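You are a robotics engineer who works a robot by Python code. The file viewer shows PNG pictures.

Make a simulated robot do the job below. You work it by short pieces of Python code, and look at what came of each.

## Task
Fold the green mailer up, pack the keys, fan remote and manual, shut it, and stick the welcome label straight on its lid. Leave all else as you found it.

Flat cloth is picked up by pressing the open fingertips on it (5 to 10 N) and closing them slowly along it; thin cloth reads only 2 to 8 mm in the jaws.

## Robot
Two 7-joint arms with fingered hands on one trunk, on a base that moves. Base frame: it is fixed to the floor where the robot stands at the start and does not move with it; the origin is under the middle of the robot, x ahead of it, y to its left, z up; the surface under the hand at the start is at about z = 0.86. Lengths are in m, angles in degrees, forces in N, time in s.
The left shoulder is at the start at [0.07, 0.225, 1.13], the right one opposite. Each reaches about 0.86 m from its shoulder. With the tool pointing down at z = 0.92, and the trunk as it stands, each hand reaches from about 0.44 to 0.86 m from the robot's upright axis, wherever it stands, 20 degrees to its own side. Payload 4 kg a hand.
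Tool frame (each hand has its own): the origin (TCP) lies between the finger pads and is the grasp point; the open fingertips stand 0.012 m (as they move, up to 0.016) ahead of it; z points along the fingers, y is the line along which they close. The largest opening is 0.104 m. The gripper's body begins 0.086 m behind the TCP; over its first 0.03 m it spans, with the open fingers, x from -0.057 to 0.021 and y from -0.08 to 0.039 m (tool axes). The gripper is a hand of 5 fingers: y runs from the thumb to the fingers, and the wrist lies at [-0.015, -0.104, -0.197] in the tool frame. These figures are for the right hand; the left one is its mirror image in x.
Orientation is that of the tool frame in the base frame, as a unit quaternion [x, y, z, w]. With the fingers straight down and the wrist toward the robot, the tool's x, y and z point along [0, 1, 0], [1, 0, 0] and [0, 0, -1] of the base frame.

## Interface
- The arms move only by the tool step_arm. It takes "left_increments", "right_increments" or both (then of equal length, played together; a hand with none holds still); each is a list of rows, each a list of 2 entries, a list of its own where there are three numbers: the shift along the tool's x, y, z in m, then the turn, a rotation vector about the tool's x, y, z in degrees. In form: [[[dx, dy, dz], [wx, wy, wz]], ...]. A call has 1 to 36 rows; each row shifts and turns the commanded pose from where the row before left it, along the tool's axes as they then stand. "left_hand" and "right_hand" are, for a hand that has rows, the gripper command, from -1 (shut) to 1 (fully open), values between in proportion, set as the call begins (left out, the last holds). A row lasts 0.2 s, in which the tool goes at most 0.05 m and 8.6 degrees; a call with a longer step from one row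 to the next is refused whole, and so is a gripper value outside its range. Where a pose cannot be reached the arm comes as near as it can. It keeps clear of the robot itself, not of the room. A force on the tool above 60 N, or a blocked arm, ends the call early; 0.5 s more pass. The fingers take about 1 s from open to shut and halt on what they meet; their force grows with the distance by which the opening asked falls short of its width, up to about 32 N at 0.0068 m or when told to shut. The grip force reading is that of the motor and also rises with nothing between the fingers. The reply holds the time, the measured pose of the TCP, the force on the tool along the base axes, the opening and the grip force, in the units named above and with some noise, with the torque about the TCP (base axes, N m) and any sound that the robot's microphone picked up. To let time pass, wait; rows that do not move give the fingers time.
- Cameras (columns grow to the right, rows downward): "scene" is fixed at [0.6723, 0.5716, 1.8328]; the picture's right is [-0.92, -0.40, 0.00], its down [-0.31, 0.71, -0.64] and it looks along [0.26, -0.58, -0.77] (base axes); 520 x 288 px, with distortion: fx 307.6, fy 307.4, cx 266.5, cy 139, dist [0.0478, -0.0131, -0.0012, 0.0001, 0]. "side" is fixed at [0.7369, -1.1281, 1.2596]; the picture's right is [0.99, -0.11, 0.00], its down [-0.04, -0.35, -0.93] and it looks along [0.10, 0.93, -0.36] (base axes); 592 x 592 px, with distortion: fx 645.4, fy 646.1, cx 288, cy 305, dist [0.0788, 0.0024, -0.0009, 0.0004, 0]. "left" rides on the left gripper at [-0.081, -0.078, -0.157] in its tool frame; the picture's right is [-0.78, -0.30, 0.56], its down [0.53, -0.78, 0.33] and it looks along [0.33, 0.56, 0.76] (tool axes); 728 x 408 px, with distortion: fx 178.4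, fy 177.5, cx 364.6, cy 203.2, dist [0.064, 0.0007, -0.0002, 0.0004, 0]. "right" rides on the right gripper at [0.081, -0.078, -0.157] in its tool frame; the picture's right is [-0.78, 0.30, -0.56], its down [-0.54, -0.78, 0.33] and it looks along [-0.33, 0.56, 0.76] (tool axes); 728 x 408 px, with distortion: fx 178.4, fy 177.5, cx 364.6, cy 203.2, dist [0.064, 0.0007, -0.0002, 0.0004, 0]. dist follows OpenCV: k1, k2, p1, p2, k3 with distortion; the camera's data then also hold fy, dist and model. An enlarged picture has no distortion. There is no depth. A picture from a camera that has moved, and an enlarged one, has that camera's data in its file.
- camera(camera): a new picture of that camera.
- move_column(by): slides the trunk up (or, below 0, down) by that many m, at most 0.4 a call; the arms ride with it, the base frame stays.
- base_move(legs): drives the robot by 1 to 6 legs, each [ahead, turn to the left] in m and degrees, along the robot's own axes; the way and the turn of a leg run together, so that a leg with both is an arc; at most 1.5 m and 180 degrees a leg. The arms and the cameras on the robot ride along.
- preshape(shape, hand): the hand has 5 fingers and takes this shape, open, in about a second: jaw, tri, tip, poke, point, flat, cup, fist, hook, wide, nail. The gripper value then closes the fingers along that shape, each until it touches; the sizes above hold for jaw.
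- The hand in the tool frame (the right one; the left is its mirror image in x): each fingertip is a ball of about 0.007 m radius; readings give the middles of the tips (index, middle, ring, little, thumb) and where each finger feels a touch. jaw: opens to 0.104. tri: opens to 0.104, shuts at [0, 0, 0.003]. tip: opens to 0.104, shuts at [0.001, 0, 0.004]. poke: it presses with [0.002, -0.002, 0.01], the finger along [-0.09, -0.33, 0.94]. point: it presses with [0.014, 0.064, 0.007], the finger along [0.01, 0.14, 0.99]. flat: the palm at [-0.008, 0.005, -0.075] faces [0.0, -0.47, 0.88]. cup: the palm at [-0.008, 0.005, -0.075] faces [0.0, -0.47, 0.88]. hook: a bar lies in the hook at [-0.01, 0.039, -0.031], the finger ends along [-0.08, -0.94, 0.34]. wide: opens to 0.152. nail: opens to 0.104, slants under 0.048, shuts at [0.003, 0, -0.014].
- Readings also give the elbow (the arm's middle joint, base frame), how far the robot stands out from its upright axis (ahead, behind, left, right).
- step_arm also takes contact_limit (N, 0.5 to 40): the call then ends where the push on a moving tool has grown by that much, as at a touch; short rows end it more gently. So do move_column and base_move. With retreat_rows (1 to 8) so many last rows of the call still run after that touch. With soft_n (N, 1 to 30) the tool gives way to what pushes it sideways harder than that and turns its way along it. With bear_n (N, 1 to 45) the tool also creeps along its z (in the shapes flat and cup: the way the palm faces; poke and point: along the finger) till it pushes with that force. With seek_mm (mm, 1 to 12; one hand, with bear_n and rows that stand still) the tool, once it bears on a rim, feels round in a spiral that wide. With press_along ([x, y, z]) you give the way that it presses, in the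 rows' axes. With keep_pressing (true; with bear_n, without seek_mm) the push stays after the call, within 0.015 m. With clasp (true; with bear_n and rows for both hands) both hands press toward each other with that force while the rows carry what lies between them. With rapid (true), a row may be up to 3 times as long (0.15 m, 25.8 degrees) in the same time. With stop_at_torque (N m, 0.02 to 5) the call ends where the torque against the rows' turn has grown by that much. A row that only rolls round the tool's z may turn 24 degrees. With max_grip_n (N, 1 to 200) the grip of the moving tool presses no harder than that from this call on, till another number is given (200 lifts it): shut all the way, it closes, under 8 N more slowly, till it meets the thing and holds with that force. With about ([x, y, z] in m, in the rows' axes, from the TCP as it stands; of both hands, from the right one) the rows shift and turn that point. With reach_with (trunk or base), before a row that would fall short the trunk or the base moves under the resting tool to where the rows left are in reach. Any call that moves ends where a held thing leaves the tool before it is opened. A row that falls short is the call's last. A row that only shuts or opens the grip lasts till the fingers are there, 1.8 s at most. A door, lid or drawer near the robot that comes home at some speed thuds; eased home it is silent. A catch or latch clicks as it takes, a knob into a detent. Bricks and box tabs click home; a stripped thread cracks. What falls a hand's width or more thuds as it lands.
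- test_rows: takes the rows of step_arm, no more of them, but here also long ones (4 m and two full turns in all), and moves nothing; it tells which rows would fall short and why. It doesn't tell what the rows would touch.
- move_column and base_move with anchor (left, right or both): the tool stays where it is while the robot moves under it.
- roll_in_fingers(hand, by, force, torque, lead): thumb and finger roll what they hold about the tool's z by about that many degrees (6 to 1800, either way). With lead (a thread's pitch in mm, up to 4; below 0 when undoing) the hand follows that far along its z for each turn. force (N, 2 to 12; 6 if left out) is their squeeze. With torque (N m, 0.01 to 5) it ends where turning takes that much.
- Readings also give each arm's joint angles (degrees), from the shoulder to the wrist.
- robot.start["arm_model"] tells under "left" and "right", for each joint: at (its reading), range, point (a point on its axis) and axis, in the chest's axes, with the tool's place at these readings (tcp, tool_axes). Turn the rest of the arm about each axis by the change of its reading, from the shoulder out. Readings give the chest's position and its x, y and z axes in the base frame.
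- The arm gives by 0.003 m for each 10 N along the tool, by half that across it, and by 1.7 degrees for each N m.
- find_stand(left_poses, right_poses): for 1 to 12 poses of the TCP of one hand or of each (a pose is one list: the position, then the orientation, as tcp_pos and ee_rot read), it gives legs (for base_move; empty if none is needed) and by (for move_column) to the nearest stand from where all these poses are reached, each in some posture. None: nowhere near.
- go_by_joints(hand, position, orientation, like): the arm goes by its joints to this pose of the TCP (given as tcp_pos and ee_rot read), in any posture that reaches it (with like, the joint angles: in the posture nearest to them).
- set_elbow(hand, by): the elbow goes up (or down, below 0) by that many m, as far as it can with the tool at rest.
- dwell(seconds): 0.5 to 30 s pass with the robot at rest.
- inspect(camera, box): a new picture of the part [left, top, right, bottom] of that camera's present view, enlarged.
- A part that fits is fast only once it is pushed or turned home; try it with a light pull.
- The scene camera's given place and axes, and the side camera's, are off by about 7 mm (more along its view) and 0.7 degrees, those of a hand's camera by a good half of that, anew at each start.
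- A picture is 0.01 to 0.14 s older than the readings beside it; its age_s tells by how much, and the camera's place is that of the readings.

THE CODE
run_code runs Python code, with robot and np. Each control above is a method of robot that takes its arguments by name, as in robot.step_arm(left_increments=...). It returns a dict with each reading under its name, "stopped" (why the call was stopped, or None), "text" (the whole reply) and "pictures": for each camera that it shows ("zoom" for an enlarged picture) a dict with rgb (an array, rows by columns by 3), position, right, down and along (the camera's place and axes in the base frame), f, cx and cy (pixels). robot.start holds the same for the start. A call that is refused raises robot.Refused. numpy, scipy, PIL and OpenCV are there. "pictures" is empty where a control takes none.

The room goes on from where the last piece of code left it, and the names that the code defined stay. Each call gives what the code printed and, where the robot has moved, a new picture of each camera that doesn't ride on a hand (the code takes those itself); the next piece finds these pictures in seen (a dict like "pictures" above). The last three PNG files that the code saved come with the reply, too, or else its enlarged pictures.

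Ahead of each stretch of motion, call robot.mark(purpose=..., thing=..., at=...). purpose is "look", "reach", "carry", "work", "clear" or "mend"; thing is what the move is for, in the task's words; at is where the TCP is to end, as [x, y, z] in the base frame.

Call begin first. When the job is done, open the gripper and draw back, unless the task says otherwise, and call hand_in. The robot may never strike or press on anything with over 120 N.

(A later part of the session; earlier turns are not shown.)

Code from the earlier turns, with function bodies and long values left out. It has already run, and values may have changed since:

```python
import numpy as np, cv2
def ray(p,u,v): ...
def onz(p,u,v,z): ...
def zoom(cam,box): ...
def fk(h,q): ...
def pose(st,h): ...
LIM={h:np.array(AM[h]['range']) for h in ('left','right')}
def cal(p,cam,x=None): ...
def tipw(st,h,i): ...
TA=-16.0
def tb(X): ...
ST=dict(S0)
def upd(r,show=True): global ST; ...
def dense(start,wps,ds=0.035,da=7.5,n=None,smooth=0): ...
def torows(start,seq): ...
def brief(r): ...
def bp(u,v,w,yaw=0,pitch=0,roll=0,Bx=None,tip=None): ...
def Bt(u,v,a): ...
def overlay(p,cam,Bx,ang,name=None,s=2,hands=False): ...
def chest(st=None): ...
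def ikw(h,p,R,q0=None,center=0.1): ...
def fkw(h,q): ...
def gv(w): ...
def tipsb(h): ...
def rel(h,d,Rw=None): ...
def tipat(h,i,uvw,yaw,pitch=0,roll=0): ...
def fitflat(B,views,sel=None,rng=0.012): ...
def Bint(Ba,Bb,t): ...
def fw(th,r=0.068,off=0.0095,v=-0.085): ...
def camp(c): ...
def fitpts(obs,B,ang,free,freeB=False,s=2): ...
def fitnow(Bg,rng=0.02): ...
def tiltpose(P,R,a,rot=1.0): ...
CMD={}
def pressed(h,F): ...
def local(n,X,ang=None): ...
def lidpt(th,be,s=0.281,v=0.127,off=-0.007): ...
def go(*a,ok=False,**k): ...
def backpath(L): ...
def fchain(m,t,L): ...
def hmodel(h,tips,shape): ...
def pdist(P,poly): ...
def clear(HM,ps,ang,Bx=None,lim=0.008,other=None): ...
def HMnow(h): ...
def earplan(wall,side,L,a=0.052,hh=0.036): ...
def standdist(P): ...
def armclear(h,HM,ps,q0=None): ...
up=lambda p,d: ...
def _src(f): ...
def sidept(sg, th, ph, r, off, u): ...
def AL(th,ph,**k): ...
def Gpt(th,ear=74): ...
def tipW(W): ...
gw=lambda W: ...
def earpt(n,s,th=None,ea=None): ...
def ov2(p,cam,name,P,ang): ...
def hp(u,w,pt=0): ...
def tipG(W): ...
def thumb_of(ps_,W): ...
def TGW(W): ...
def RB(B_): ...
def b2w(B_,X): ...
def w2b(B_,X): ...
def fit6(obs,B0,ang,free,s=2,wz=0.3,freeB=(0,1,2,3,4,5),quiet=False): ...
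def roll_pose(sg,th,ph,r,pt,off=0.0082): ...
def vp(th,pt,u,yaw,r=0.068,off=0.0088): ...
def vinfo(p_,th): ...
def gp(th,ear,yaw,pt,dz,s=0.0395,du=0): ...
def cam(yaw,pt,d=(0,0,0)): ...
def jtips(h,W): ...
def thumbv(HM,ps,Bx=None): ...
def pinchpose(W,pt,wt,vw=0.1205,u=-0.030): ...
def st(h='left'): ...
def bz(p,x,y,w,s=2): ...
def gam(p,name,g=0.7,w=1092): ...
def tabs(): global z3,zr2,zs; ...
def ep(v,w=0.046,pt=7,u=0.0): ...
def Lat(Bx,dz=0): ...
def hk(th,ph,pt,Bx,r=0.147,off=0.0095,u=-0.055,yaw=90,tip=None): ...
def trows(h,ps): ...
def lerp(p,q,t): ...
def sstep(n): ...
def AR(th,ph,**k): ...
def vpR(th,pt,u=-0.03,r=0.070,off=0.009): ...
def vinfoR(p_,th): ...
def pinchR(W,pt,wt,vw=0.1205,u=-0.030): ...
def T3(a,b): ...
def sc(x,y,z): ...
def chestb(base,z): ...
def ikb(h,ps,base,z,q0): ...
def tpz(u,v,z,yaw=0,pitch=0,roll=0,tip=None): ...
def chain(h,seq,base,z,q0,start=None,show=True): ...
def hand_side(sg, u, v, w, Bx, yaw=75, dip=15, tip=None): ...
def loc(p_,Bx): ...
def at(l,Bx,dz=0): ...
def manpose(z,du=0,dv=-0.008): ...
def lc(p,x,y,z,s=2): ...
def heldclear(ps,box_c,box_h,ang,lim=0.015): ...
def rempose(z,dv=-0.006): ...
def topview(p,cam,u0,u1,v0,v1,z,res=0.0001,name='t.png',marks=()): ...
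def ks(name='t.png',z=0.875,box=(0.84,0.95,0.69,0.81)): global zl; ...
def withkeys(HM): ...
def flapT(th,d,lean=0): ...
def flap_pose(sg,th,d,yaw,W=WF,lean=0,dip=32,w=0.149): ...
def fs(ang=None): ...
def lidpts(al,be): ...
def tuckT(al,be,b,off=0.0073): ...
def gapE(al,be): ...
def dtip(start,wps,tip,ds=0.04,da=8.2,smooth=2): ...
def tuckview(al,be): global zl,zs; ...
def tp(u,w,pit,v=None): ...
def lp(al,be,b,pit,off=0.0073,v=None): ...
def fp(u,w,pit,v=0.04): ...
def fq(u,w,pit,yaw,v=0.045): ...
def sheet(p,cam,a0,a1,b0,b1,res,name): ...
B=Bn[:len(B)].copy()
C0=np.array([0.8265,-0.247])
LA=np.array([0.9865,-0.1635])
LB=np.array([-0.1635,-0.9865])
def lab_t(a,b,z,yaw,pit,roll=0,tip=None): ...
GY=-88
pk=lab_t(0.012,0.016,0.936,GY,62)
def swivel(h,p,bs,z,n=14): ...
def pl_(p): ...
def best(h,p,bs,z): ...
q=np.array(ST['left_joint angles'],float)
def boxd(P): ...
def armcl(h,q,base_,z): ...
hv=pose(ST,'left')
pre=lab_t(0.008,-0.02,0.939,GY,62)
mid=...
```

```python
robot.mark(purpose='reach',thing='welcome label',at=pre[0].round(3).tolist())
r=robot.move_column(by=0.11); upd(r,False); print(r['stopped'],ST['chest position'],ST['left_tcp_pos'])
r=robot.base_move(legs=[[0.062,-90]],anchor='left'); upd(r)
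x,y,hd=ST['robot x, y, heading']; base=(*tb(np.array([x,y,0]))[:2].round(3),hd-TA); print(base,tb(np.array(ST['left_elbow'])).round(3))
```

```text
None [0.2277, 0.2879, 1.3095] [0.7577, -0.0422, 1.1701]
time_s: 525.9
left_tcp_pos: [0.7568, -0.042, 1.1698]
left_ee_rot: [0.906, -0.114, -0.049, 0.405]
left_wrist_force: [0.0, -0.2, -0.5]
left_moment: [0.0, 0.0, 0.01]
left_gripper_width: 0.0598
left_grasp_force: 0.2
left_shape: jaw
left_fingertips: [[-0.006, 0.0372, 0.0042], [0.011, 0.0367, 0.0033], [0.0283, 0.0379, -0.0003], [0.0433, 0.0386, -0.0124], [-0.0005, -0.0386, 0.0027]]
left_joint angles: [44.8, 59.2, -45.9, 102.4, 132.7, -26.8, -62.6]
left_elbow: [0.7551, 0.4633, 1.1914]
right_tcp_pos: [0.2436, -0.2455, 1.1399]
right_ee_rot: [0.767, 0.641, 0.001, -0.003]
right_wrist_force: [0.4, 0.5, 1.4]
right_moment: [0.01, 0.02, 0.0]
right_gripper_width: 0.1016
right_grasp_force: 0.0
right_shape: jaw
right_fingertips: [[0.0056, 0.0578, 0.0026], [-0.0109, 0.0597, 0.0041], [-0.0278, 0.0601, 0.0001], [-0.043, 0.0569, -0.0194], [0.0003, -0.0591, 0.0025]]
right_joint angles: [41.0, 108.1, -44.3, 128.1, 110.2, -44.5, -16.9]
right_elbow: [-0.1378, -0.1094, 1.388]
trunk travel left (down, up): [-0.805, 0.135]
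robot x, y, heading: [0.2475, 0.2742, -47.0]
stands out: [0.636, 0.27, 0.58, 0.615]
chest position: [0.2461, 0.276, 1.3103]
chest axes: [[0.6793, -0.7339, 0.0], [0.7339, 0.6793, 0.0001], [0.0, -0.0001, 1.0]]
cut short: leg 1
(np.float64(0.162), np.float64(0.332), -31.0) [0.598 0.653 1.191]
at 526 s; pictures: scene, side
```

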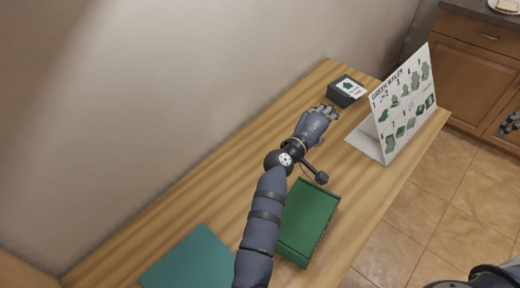

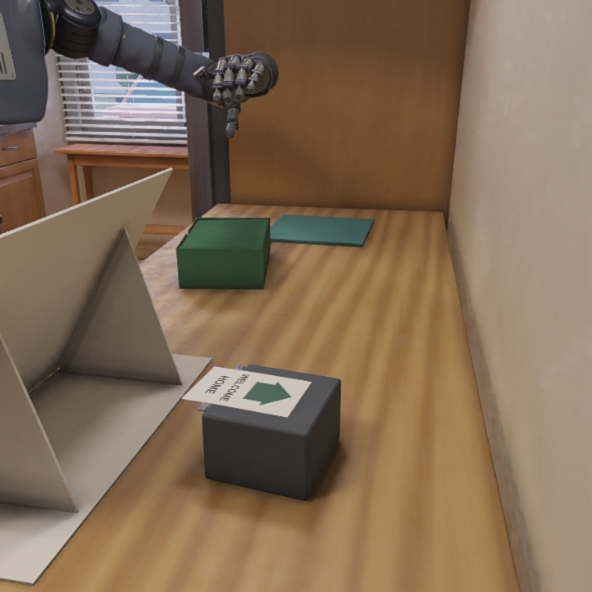

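```python
print(r['stopped']); print({k:v for k,v in r.items() if k not in ('text','pictures') and not k.startswith(('left','right'))})
print(robot.find_stand(left_poses=[pl_(pre),pl_(pk)])['text'])
```

```text
None
{'stopped': None, 'time_s': 525.9, 'trunk travel left (down, up)': [-0.805, 0.135], 'robot x, y, heading': [0.2475, 0.2742, -47.0], 'stands out': [0.636, 0.27, 0.58, 0.615], 'chest position': [0.2461, 0.276, 1.3103], 'chest axes': [[0.6793, -0.7339, 0.0], [0.7339, 0.6793, 0.0001], [0.0, -0.0001, 1.0]], 'cut short': 'leg 1'}
legs: [[0.0, -45.0], [0.2121, 0.0], [0.0, 30.0]]
by: -0.3
at 526 s; pictures: scene, side
```

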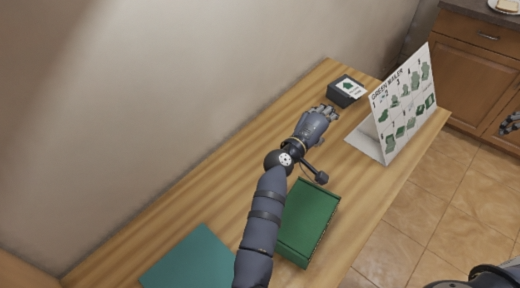

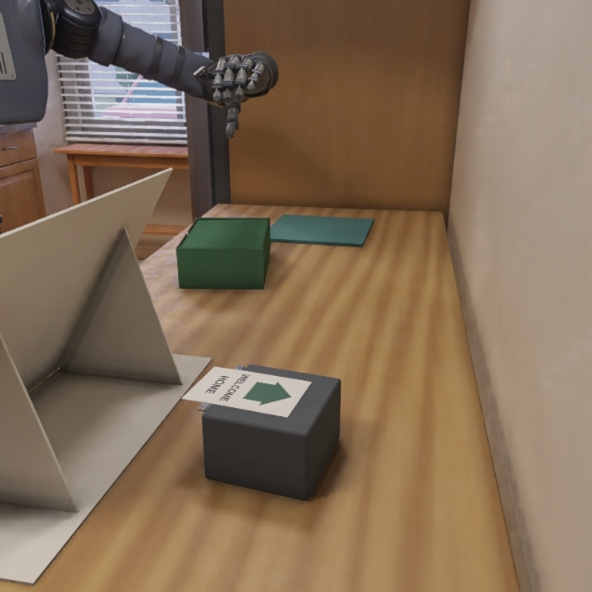

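```python
q=np.array(ST['left_joint angles'],float); zt=1.31
def arc(b0,d,th,n=12):
    out=[]; 
    for s in np.linspace(0,1,n+1)[1:]:
        h0=np.radians(b0[2]); t=np.radians(th*s); R_=d*s/t
        out.append((b0[0]+R_*(np.sin(h0+t)-np.sin(h0)),b0[1]-R_*(np.cos(h0+t)-np.cos(h0)),b0[2]+th*s))
    return out
path=arc(base,0.041,-59); print(np.round(path[-1],3))
for nm,P in (('now',pose(ST,'left')),('a',tpz(0.76,0.06,1.17,-88,48)),('b',tpz(0.78,0.0,1.17,-88,50)),('c',tpz(0.80,-0.03,1.16,-88,52)),('d',tpz(0.78,0.0,1.13,-88,50)),('e',tpz(0.79,0.03,1.12,-88,50))):
    q0=q.copy(); ee=0; mm=99
    for d in dense(pose(ST,'left'),[P],0.04,10):
        q0,e,m,el=ikb('left',d,base,zt,q0); ee=max(ee,e); mm=min(mm,m)
    rate=0; qs=q0.copy(); mn=np.array([9,9,9.])
    for b_ in path:
        q1,e,m,el=ikb('left',P,b_,zt,q0); rate=max(rate,abs(q1-q0).max()/(59/12)); q0=q1; ee=max(ee,e); mm=min(mm,m); mn=np.minimum(mn,armcl('left',q0,b_,zt))
    print(nm,'qs',qs.round().astype(int),'qe',q0.round().astype(int),'rate',round(rate,2),'e',round(ee,4),'m',round(mm),mn.round(3),tb(el).round(2), trows('left',dense(pose(ST,'left'),[P]))[:40])
```

```text
[  0.181   0.298 -90.   ]
now qs [ 44  59 -46 103 133 -27 -63] qe [-37  11 104 113 121 -82 -54] rate 5.47 e 0.0 m 23 [0.11  0.15  0.426] [0.49 0.43 1.06] every row is in reach
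left fingertips at
a qs [ 58  43 -57  88 123 -24 -55] qe [-37  20  88 116 112 -64 -50] rate 6.49 e 0.0 m 25 [0.094 0.159 0.322] [0.54 0.41 1.07] every row is in reach
left fingertips at
b qs [ 60  31 -56  75 124 -26 -62] qe [-38  27  78 112 111 -53 -51] rate 5.4 e 0.0 m 25 [0.096 0.174 0.267] [0.57 0.4  1.08] every row is in reach
left fingertips at
c qs [ 60  23 -50  63 127 -31 -72] qe [-39  32  72 106 117 -46 -58] rate 4.34 e 0.0 m 26 [0.107 0.187 0.24 ] [0.6  0.39 1.1 ] every row is in reach
left fingertips at
d qs [ 55  29 -52  72 126 -28 -69] qe [-39  24  74 109 115 -51 -60] rate 4.14 e 0.0 m 25 [0.096 0.17  0.258] [0.56 0.41 1.08] every row is in reach
left fingertips at
e qs [ 52  32 -50  73 128 -30 -72] qe [-38  22  77 106 118 -56 -63] rate 3.8 e 0.0 m 26 [0.095 0.166 0.288] [0.55 0.41 1.07] every row is in reach
left fingertips at
at 526 s; pictures: scene, side
```

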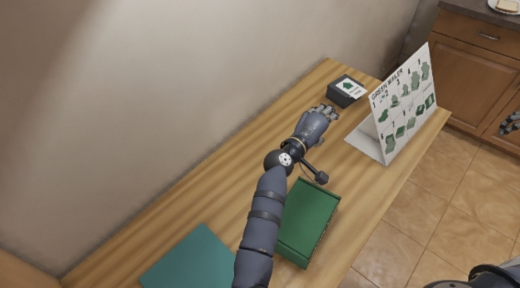

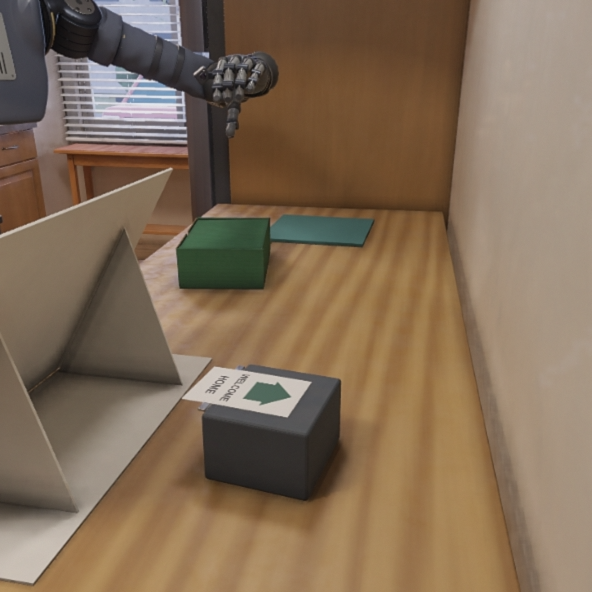

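```python
HL=HMnow('left') if HMnow.__code__.co_argcount==1 else None
N_,C_,r_=HL; print(len(N_),set(N_))
def handstand(P): return (standdist(P[0]+C_@P[1].T)-r_).min()
for nm,P in (('f',tpz(0.81,-0.06,1.12,-86,50)),('g',tpz(0.81,-0.08,1.12,-84,50)),('h',tpz(0.81,-0.05,1.10,-86,52)),('i',tpz(0.81,-0.04,1.11,-88,52))):
    q0=q.copy(); ee=0; mm=99; hs=9
    for d in dense(pose(ST,'left'),[P],0.04,10):
        q0,e,m,el=ikb('left',d,base,zt,q0); ee=max(ee,e); mm=min(mm,m); hs=min(hs,handstand(d))
    rate=0; qs=q0.copy(); mn=np.array([9,9,9.])
    for b_ in path:
        q1,e,m,el=ikb('left',P,b_,zt,q0); rate=max(rate,abs(q1-q0).max()/(59/12)); q0=q1; ee=max(ee,e); mm=min(mm,m); mn=np.minimum(mn,armcl('left',q0,b_,zt))
    m2=np.array([9,9,9.])
    for d in dense(P,[tpz(0.836,-0.19,1.03,GY,58),pre,pk],0.03,10):
        q0,e,m,el=ikb('left',d,path[-1],zt,q0); m2=np.minimum(m2,armcl('left',q0,path[-1],zt)); hs=min(hs,handstand(d)); ee=max(ee,e)
    print(nm,'qs',qs.round().astype(int),'rate',round(rate,2),'e',round(ee,4),'m',round(mm),mn.round(3),m2.round(3),'hs',round(hs,3),q0.round(), trows('left',dense(pose(ST,'left'),[P]))[:22])
```

```text
230 {np.str_('ring1'), np.str_('little2'), np.str_('thumb1'), np.str_('index1'), np.str_('middle1'), np.str_('middle2'), np.str_('cam'), np.str_('index2'), np.str_('index3'), np.str_('ring3'), np.str_('little1'), np.str_('wrist'), np.str_('middle3'), np.str_('ring2'), np.str_('palm'), np.str_('thumb2'), np.str_('thumb3'), np.str_('little3')}
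f qs [ 60  15 -49  52 126 -32 -78] rate 3.9 e 0.0001 m 25 [0.12  0.2   0.205] [0.051 0.028 0.076] hs 0.063 [  24.   37.   40.   24.  126.  -62. -124.] every row is in reach

g qs [ 61  12 -50  49 125 -29 -78] rate 4.2 e 0.0001 m 24 [0.13  0.21  0.184] [0.051 0.028 0.076] hs 0.063 [  23.   37.   39.   24.  127.  -62. -124.] every row is in reach

h qs [ 56  15 -45  51 129 -33 -85] rate 3.15 e 0.0001 m 25 [0.112 0.192 0.213] [0.052 0.028 0.077] hs 0.063 [  23.   37.   37.   24.  129.  -61. -124.] every row is in reach

i qs [ 57  17 -46  52 130 -36 -84] rate 3.25 e 0.0001 m 26 [0.111 0.19  0.225] [0.051 0.028 0.076] hs 0.063 [  23.   37.   38.   24.  128.  -62. -124.] every row is in reach
at 526 s; pictures: scene, side
```

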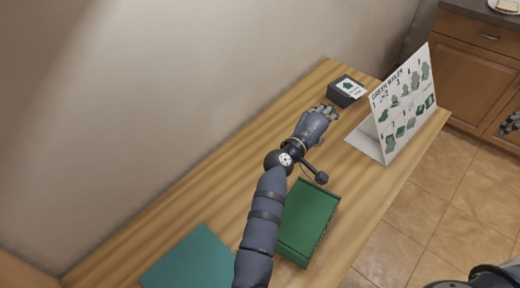

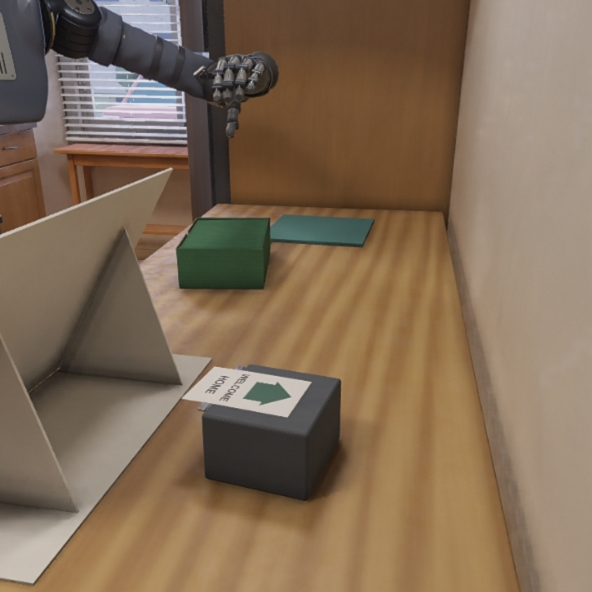

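```python
Ph=tpz(0.81,-0.06,1.10,-86,52)
r=go(left=[Ph],ds=0.045,quiet=True,left_hand=gv(0.03))
r=robot.base_move(legs=[[0.045,-59]],anchor='left'); upd(r)
x,y,hd=ST['robot x, y, heading']; base=(*tb(np.array([x,y,0]))[:2].round(3),hd-TA); print(base,tb(np.array(ST['left_elbow'])).round(3))
```

```text
time_s: 536.8
left_tcp_pos: [0.7625, -0.2827, 1.0999]
left_ee_rot: [0.893, -0.096, -0.046, 0.437]
left_wrist_force: [0.3, 0.2, -0.2]
left_moment: [0.0, 0.01, 0.03]
left_gripper_width: 0.0311
left_grasp_force: 0.1
left_shape: jaw
left_fingertips: [[-0.0064, 0.0222, 0.0032], [0.0108, 0.0219, 0.0045], [0.0281, 0.0224, 0.0], [0.0435, 0.0252, -0.0124], [0.0002, -0.0228, 0.0022]]
left_joint angles: [-51.5, 39.0, 58.3, 99.3, 148.7, -29.3, -88.3]
left_elbow: [0.7147, 0.2212, 1.1493]
right_tcp_pos: [-0.1938, -0.0304, 1.1416]
right_ee_rot: [0.984, 0.177, 0.005, -0.001]
right_wrist_force: [0.1, 0.1, 0.4]
right_moment: [-0.02, -0.01, 0.02]
right_gripper_width: 0.1016
right_grasp_force: 0.0
right_shape: jaw
right_fingertips: [[0.0056, 0.0578, 0.0026], [-0.0109, 0.0597, 0.0041], [-0.0278, 0.0601, 0.0001], [-0.043, 0.0569, -0.0194], [0.0003, -0.0591, 0.0025]]
right_joint angles: [41.1, 108.1, -44.4, 128.0, 110.5, -44.5, -17.1]
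right_elbow: [-0.27, 0.3674, 1.3861]
trunk travel left (down, up): [-0.805, 0.135]
robot x, y, heading: [0.256, 0.2325, -106.6]
stands out: [0.463, 0.27, 0.69, 0.615]
chest position: [0.2569, 0.2352, 1.3094]
chest axes: [[-0.284, -0.9588, 0.0001], [0.9588, -0.284, 0.0001], [0.0, 0.0002, 1.0]]
(np.float64(0.182), np.float64(0.294), -90.6) [0.626 0.41  1.149]
at 537 s; pictures: scene, side
```

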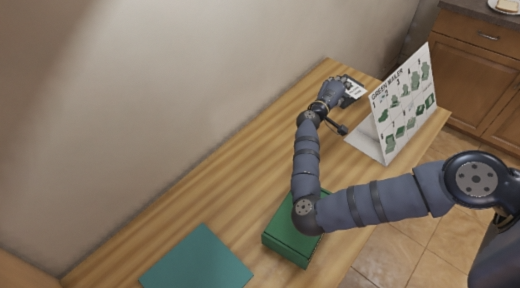

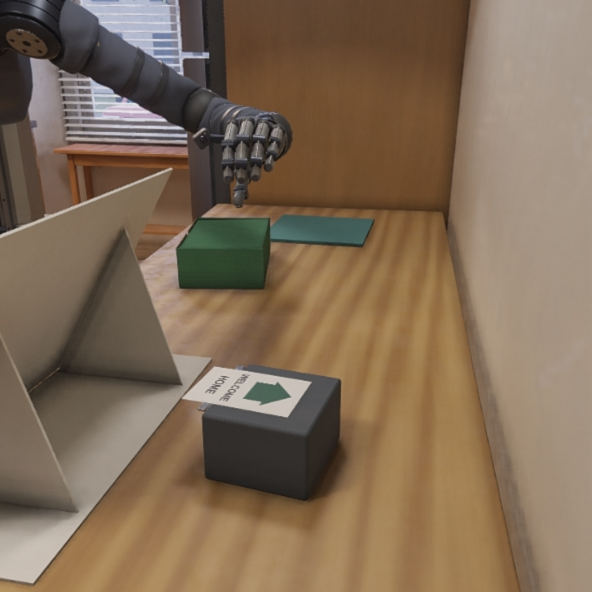

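```python
q=np.array(ST['left_joint angles'],float); q0=q.copy()
m1=tpz(0.83,-0.18,1.02,GY,58)
for d in dense(pose(ST,'left'),[m1,pre,pk],0.03,10):
    q0,e,m,el=ikb('left',d,base,1.31,q0); print(tb(d[0]).round(3),np.round(armcl('left',q0,base,1.31),3),round(handstand(d),3),round(m),round(e,4))
print(trows('left',dense(pose(ST,'left'),[m1,pre,pk])))
pl0=robot.camera(camera='left')['pictures']['left']
from PIL import Image
Image.fromarray(pl0['rgb']).save('l.png')
pz=zoom('left',[250,130,450,330])
```

```text
[ 0.815 -0.085  1.084] [0.115 0.195 0.182] 0.068 27 0.0
[ 0.819 -0.109  1.068] [0.1   0.18  0.165] 0.066 30 0.0
[ 0.822 -0.133  1.052] [0.088 0.168 0.151] 0.066 30 0.0
[ 0.826 -0.156  1.036] [0.074 0.148 0.14 ] 0.075 30 0.0
[ 0.83 -0.18  1.02] [0.063 0.128 0.133] 0.071 30 0.0
[ 0.832 -0.192  1.   ] [0.054 0.104 0.133] 0.069 30 0.0
[ 0.834 -0.204  0.98 ] [0.05 0.08 0.13] 0.07 30 0.0
[ 0.836 -0.216  0.959] [0.053 0.055 0.123] 0.074 30 0.0
[ 0.838 -0.229  0.939] [0.068 0.031 0.112] 0.081 30 0.0
[ 0.837 -0.247  0.938] [0.084 0.03  0.096] 0.077 31 0.0
[ 0.836 -0.265  0.936] [0.106 0.028 0.078] 0.075 25 0.0
every row is in reach
left fingertips at the last pose, as now bent (base frame): [[0.721, -0.498, 0.954], [0.737, -0.502, 0.954], [0.755, -0.503, 0.955], [0.771, -0.497, 0.964], [0.732, -0.478, 0.914]]
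at 537 s; pictures: scene, side, l.png
```

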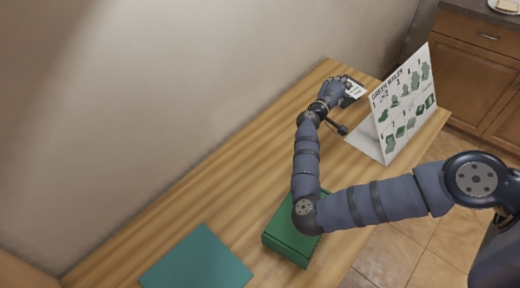

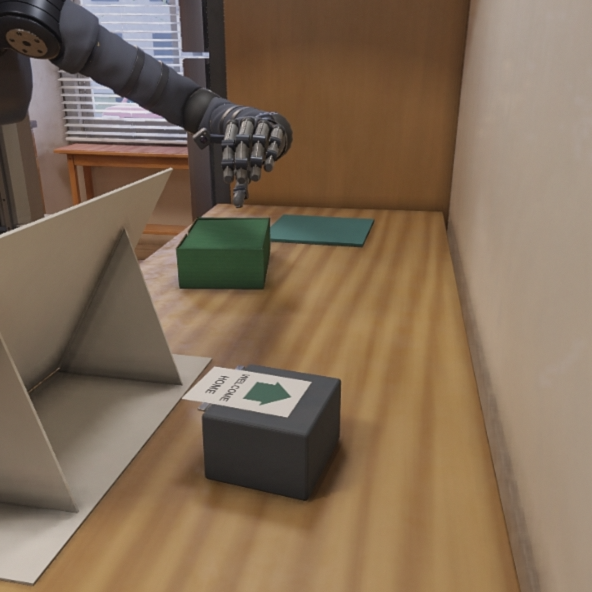

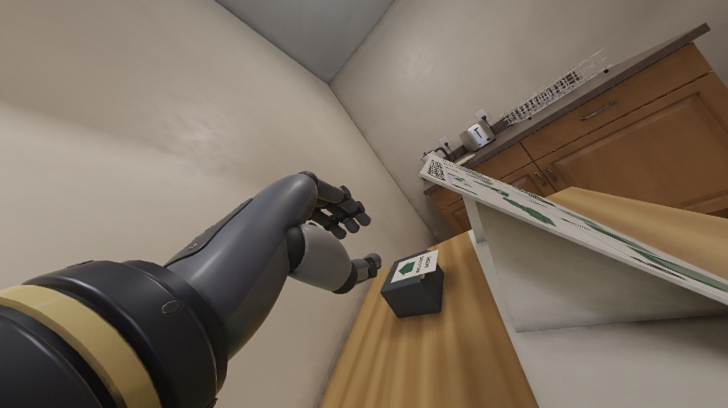

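```python
pA=zoom('left',[370,235,460,325]); gam(pA,'a.png',0.8,800)
pre=lab_t(0.006,-0.028,0.942,GY,62)
r=go(left=[m1,pre],ds=0.04,smooth=2,quiet=True)
print(tb(pose(ST,'left')[0]).round(4),tb(np.array(ST['left_elbow'])).round(3),ST['left_wrist_force'],ST['left_joint angles'])
pB=zoom('left',[310,170,450,310]); gam(pB,'b.png',0.8,800)
pS=zoom('side',[130,300,350,520]); gam(pS,'c.png',0.8,800)
```

```text
[ 0.8385 -0.2233  0.9429] [0.613 0.172 1.058] [0.6, 0.0, 0.7] [8.3, 36.5, 35.9, 40.3, 138.8, -56.7, -118.5]
at 539 s; pictures: scene, side, a.png, b.png, c.png
```

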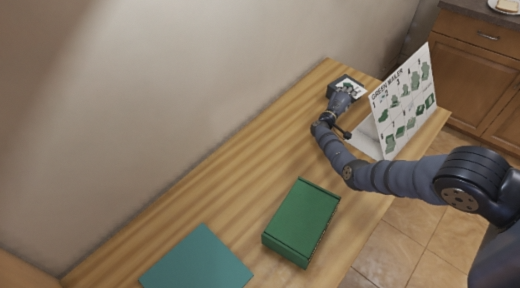

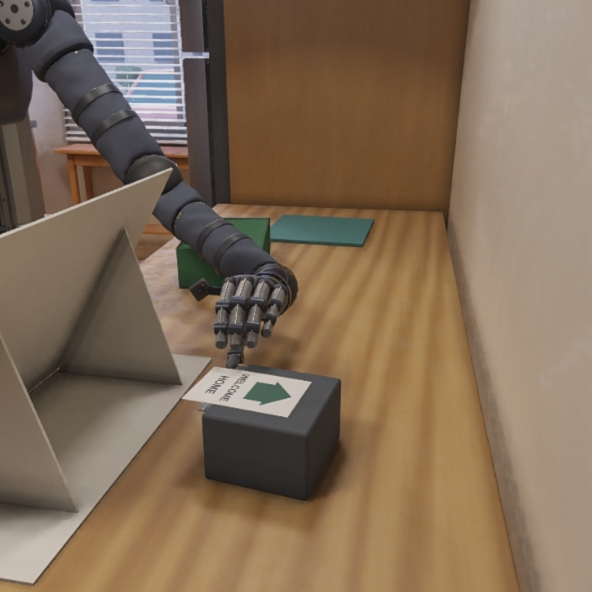

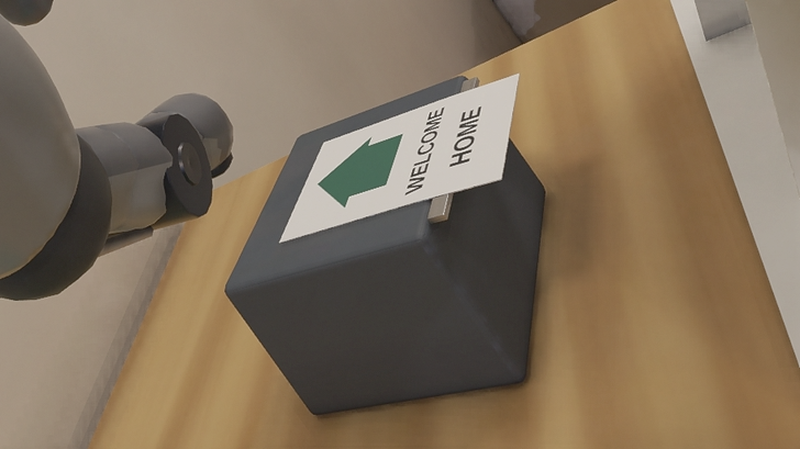

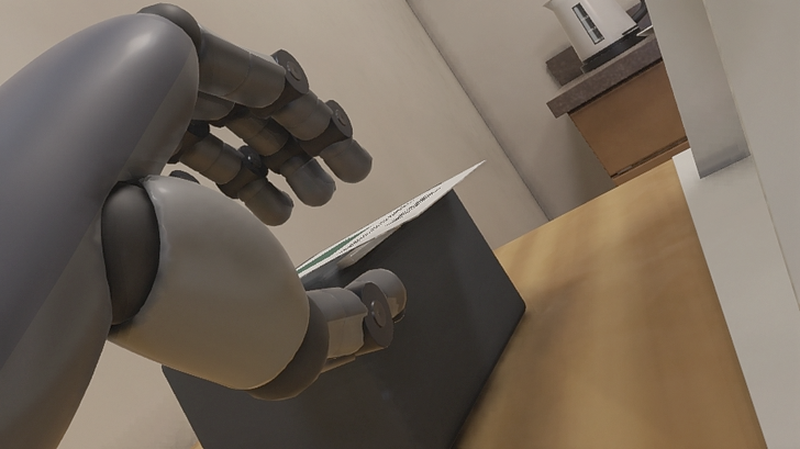

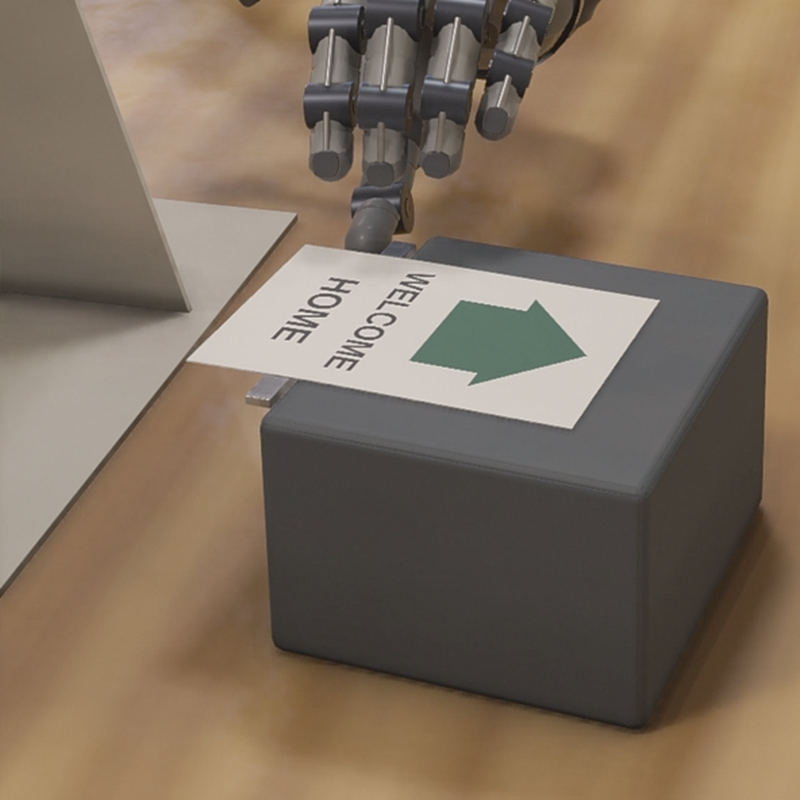

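```python
pB2=zoom('left',[355,205,425,265]); gam(pB2,'b.png',0.8,1000)
print(pA['rgb'].shape,pB2['rgb'].shape,pS['rgb'].shape)
cA=cal(pA,'left'); cB=cal(pB,'left'); cS=cal(pS,'side')
kA=pA['rgb'].shape[1]/800; kS=pS['rgb'].shape[1]/800
def tri_(obs):
    A=np.zeros((3,3)); b=np.zeros(3)
    for c,(x,y) in obs:
        d=ray(c,x,y); d=d/np.linalg.norm(d); M=np.eye(3)-np.outer(d,d); A+=M; b+=M@np.array(c['position'])
    X=np.linalg.solve(A,b); return X,[round(float(np.linalg.norm(np.cross(X-np.array(c['position']),ray(c,x,y)/np.linalg.norm(ray(c,x,y))))),4) for c,(x,y) in obs]
A_={'NL':(502,180),'NR':(520,73),'FL':(280,242),'FR':(323,143)}
S_={'NL':(305,245),'NR':(187,360),'FL':(660,299),'FR':(573,429)}
for k in A_:
    o=[(cA,np.array(A_[k])*kA),(cS,np.array(S_[k])*kS)]
    X,e=tri_(o); print(k,tb(X).round(4),e,'A on z',tb(onz(cA,*np.array(A_[k])*kA,0.9355)).round(4),'S on z',tb(onz(cS,*np.array(S_[k])*kS,0.9355)).round(4))
X,e=tri_([(cA,np.array(A_['NR'])*kA),(cB,np.array((486,161))*kA)]); print('NR AB',tb(X).round(4),e)
print(C0,LA,LB)
for i in range(5): print(tb(tipw('left')[i]).round(4)) if tipw.__code__.co_argcount==1 else None
```

```text
(409, 728, 3) (409, 728, 3) (592, 592, 3)
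NL [ 0.8269 -0.2454  0.9333] [0.0009, 0.0009] A on z [ 0.8266 -0.2414  0.9355] S on z [ 0.8273 -0.2499  0.9355]
NR [ 0.8141 -0.3211  0.9336] [0.0007, 0.0007] A on z [ 0.8138 -0.3169  0.9355] S on z [ 0.8146 -0.3243  0.9355]
FL [ 0.9392 -0.2646  0.9347] [0.0003, 0.0003] A on z [ 0.9387 -0.2633  0.9355] S on z [ 0.9391 -0.2665  0.9355]
FR [ 0.9269 -0.3399  0.9343] [0.001, 0.001] A on z [ 0.9269 -0.3375  0.9355] S on z [ 0.9264 -0.3426  0.9355]
NR AB [ 0.8145 -0.3211  0.9335] [0.0003, 0.0003]
[ 0.8265 -0.247 ] [ 0.9865 -0.1635] [-0.1635 -0.9865]
at 539 s; pictures: b.png
```

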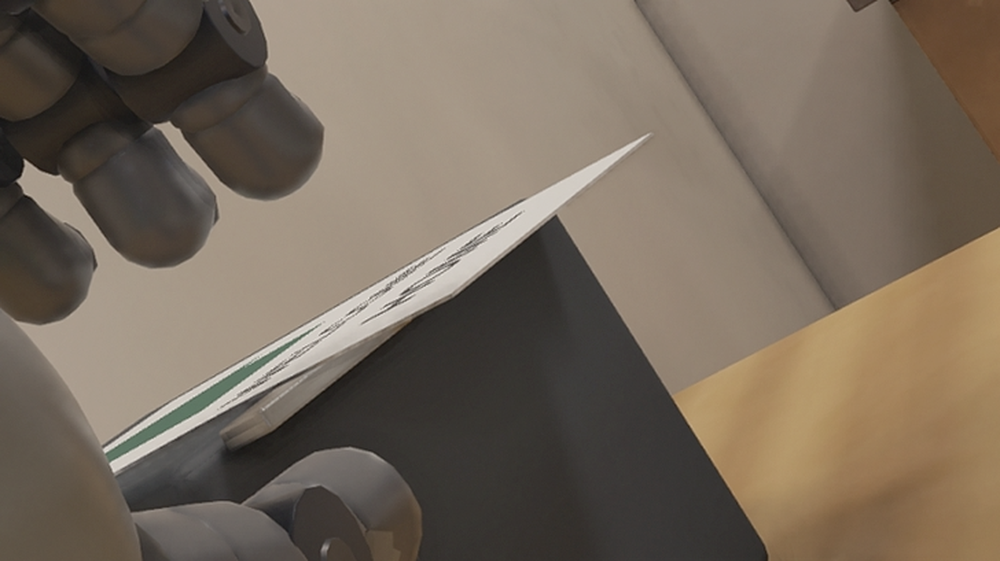

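```python
cB2=cal(pB2,'left'); k2=728/1000
X,e=tri_([(cA,np.array(A_['NL'])*kA),(cB2,np.array((452,297))*k2)]); print('NL AB',tb(X).round(4),e)
X,e=tri_([(cA,np.array(A_['NR'])*kA),(cB2,np.array((652,133))*k2)]); print('NR AB',tb(X).round(4),e)
C0=np.array([0.8269,-0.2452]); ZL=0.9337
def labc(X): t=tb(X); d=t[:2]-C0; return np.array([d@LA,d@LB,t[2]-ZL])
for nm,a,b in (('bar top back',(428,218),(222,432)),('bar top front',(439,217),(256,408)),('bar bot front',(447,220),(272,430))):
    X,e=tri_([(cA,np.array(a)*kA),(cB2,np.array(b)*k2)]); print(nm,labc(X).round(4),e)
P,R=pose(ST,'left')
for i,t in enumerate(ST['left_fingertips']): print(i,labc(P+R@np.array(t)).round(4))
im=Image.fromarray(pA['rgb']).crop((360,150,440,220)).resize((800,700),Image.BICUBIC); im.save('a.png')
```

```text
NL AB [ 0.8272 -0.2452  0.9335] [0.0005, 0.0005]
NR AB [ 0.8141 -0.3201  0.934 ] [0.0004, 0.0004]
bar top back [ 0.0325 -0.0104 -0.0002] [0.0005, 0.0005]
bar top front [ 0.0262 -0.0115  0.0002] [0.0014, 0.0014]
bar bot front [ 0.0251 -0.0111 -0.0028] [0.0006, 0.0006]
0 [ 0.0043 -0.0094  0.0274]
1 [ 0.0214 -0.0117  0.0264]
2 [ 0.0376 -0.0188  0.0289]
3 [ 0.0509 -0.0313  0.037 ]
4 [ 0.0063 -0.032  -0.012 ]
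at 539 s; pictures: a.png
```

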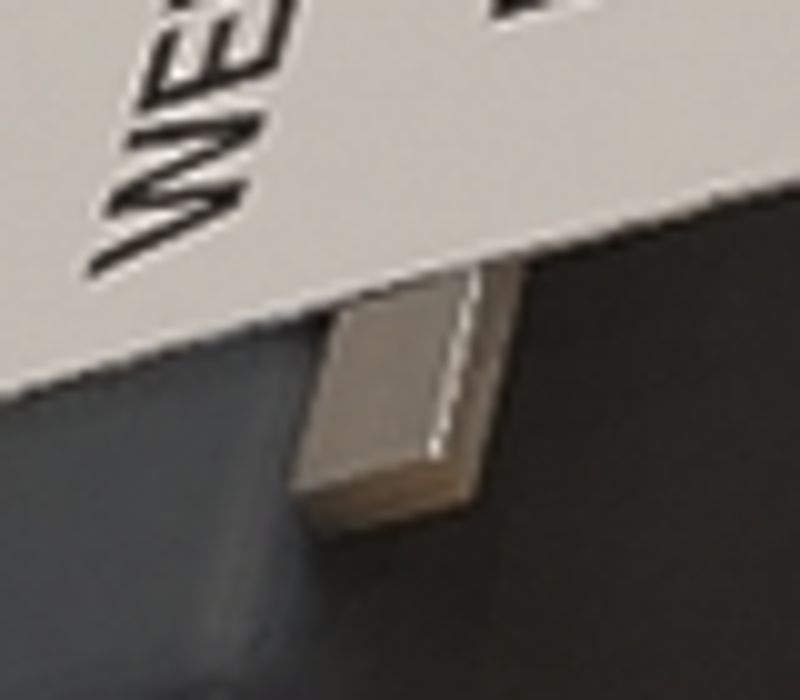

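```python
pk=lab_t(0.013,0.015,0.9357,GY,62)
robot.mark(purpose='reach',thing='welcome label',at=pk[0].round(3).tolist())
r=go(left=[pk],ds=0.016,quiet=True,left_hand=gv(0.02),max_grip_n=8)
def stl():
    P,R=pose(ST,'left'); print(r['stopped'],r.get('heard'),'F',ST['left_wrist_force'],'W',ST['left_gripper_width'],'g',ST['left_grasp_force'],r.get('left_touch'))
    print([labc(P+R@np.array(t)).round(4).tolist() for t in ST['left_fingertips']])
stl()
p1=zoom('left',[330,180,430,280]); gam(p1,'a.png',0.8,900)
p2=zoom('side',[160,330,330,500]); gam(p2,'b.png',0.8,800)
```

```text
None None F [0.2, -0.1, -0.4] W 0.0203 g 0.1 None
[[0.0073, 0.0271, 0.0142], [0.0247, 0.0242, 0.0143], [0.0401, 0.0177, 0.0164], [0.0519, 0.005, 0.0234], [0.0105, 0.0094, -0.0172]]
at 540 s; pictures: scene, side, a.png, b.png
```

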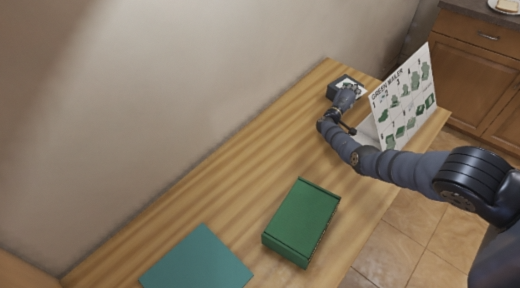

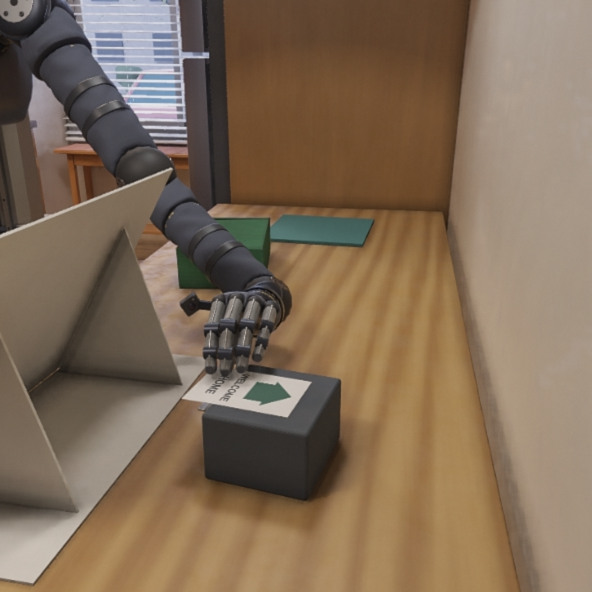

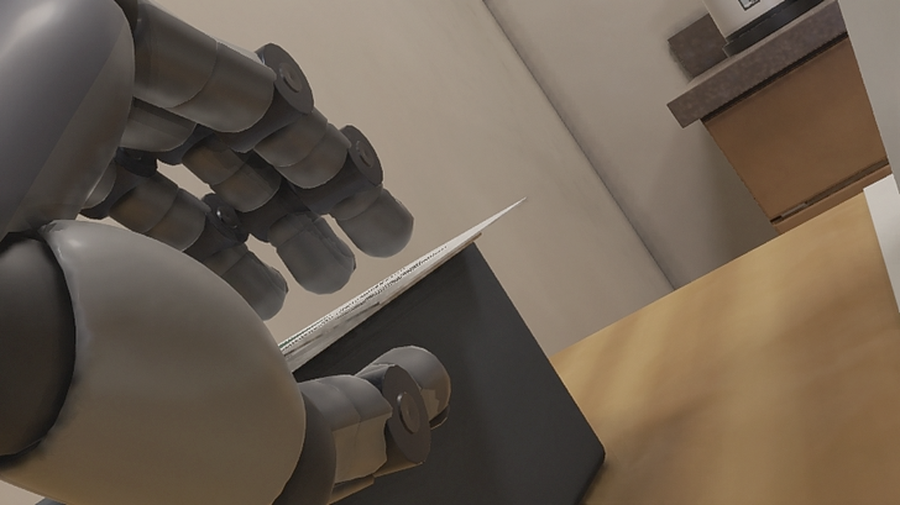

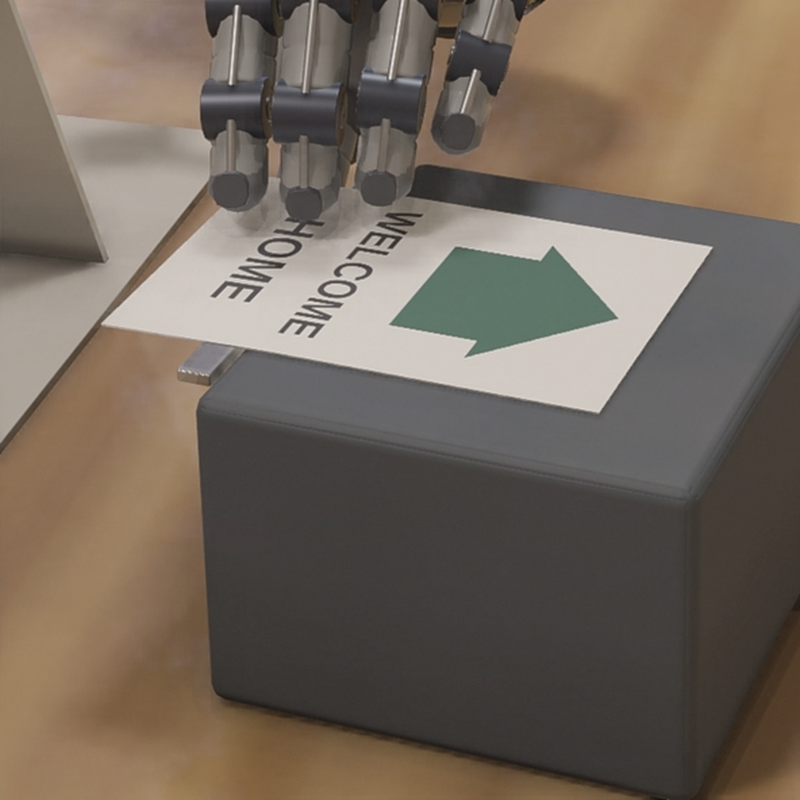

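```python
r=robot.step_arm(left_increments=[[[0,0,0],[0,0,0]]]*2,left_hand=-1,max_grip_n=8); upd(r,False); stl()
p1=zoom('left',[330,180,430,280]); gam(p1,'a.png',0.8,900)
p2=zoom('side',[160,330,330,500]); gam(p2,'b.png',0.8,800)
```

```text
None None F [0.1, -0.4, 3.2] W 0.0005 g 7.7 [[-0.0062, 0.0027, 0.0061], [0.011, 0.003, 0.0052], [0.0262, 0.0019, 0.0012], None, [-0.0007, 0.0, 0.0011]]
[[0.0059, 0.0233, 0.0067], [0.0224, 0.0184, 0.0089], [0.0373, 0.0116, 0.0099], [0.0509, -0.0031, 0.0134], [0.0107, 0.0127, -0.0038]]
at 541 s; pictures: scene, side, a.png, b.png
```

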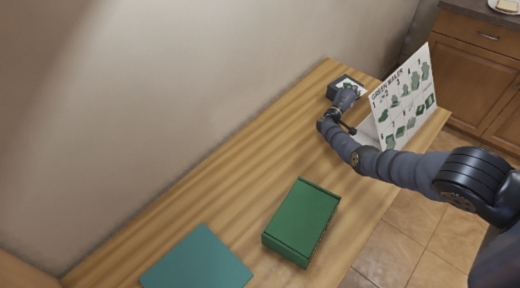

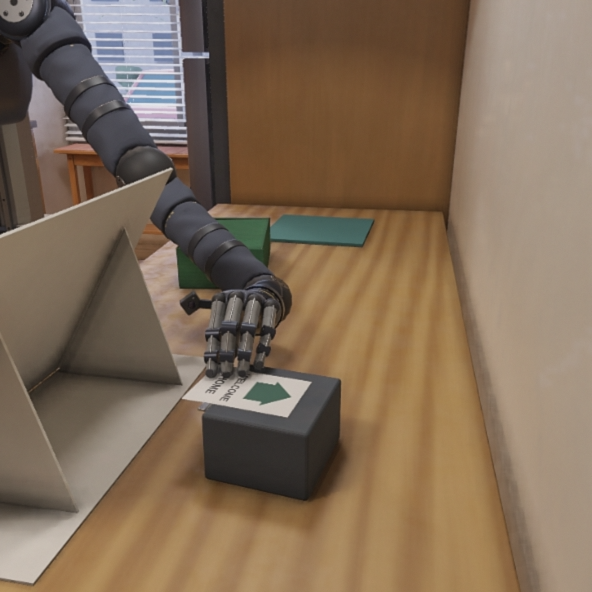

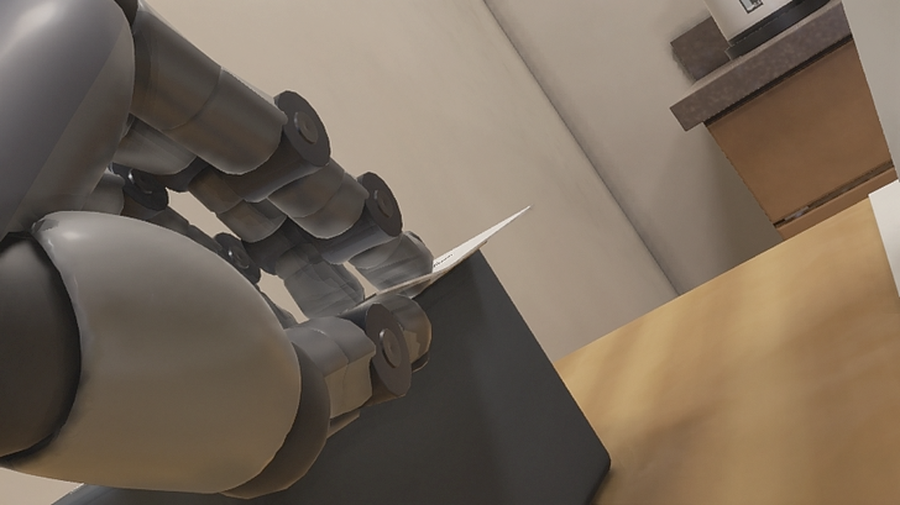

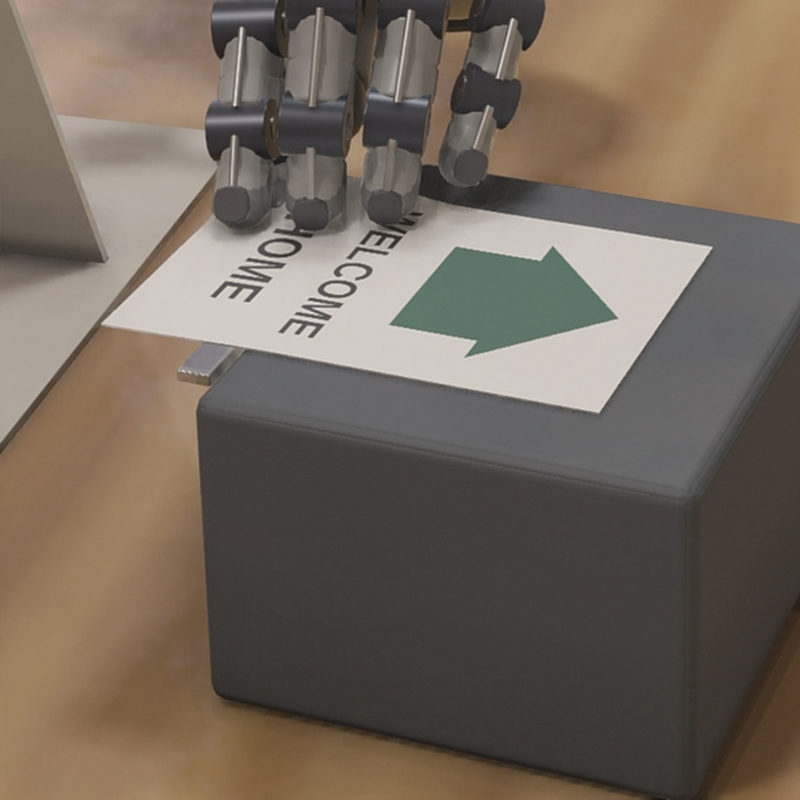

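```python
robot.mark(purpose='carry',thing='welcome label',at=(pk[0]+np.array([0,0,0.05])).round(3).tolist())
l1=lab_t(0.012,0.015,0.9357+0.015,GY,62)
r=go(left=[l1],ds=0.004,quiet=True,ok=True,contact_limit=9,start={'left':CMD['left']}); stl()
p1=zoom('left',[310,170,440,300]); gam(p1,'a.png',0.8,900)
p2=zoom('side',[160,330,330,500]); gam(p2,'b.png',0.8,800)
```

```text
None None F [-0.1, 0.4, -0.9] W 0.0006 g 8.5 [[-0.0056, 0.0012, 0.0042], [0.0116, 0.0001, 0.002], [0.0267, -0.0002, -0.0007], None, [0.0002, -0.0006, 0.0023]]
[[0.0058, 0.0219, 0.0188], [0.0226, 0.018, 0.0204], [0.0379, 0.0118, 0.0208], [0.0509, -0.003, 0.0247], [0.0105, 0.0127, 0.0083]]
at 543 s; pictures: scene, side, a.png, b.png
```

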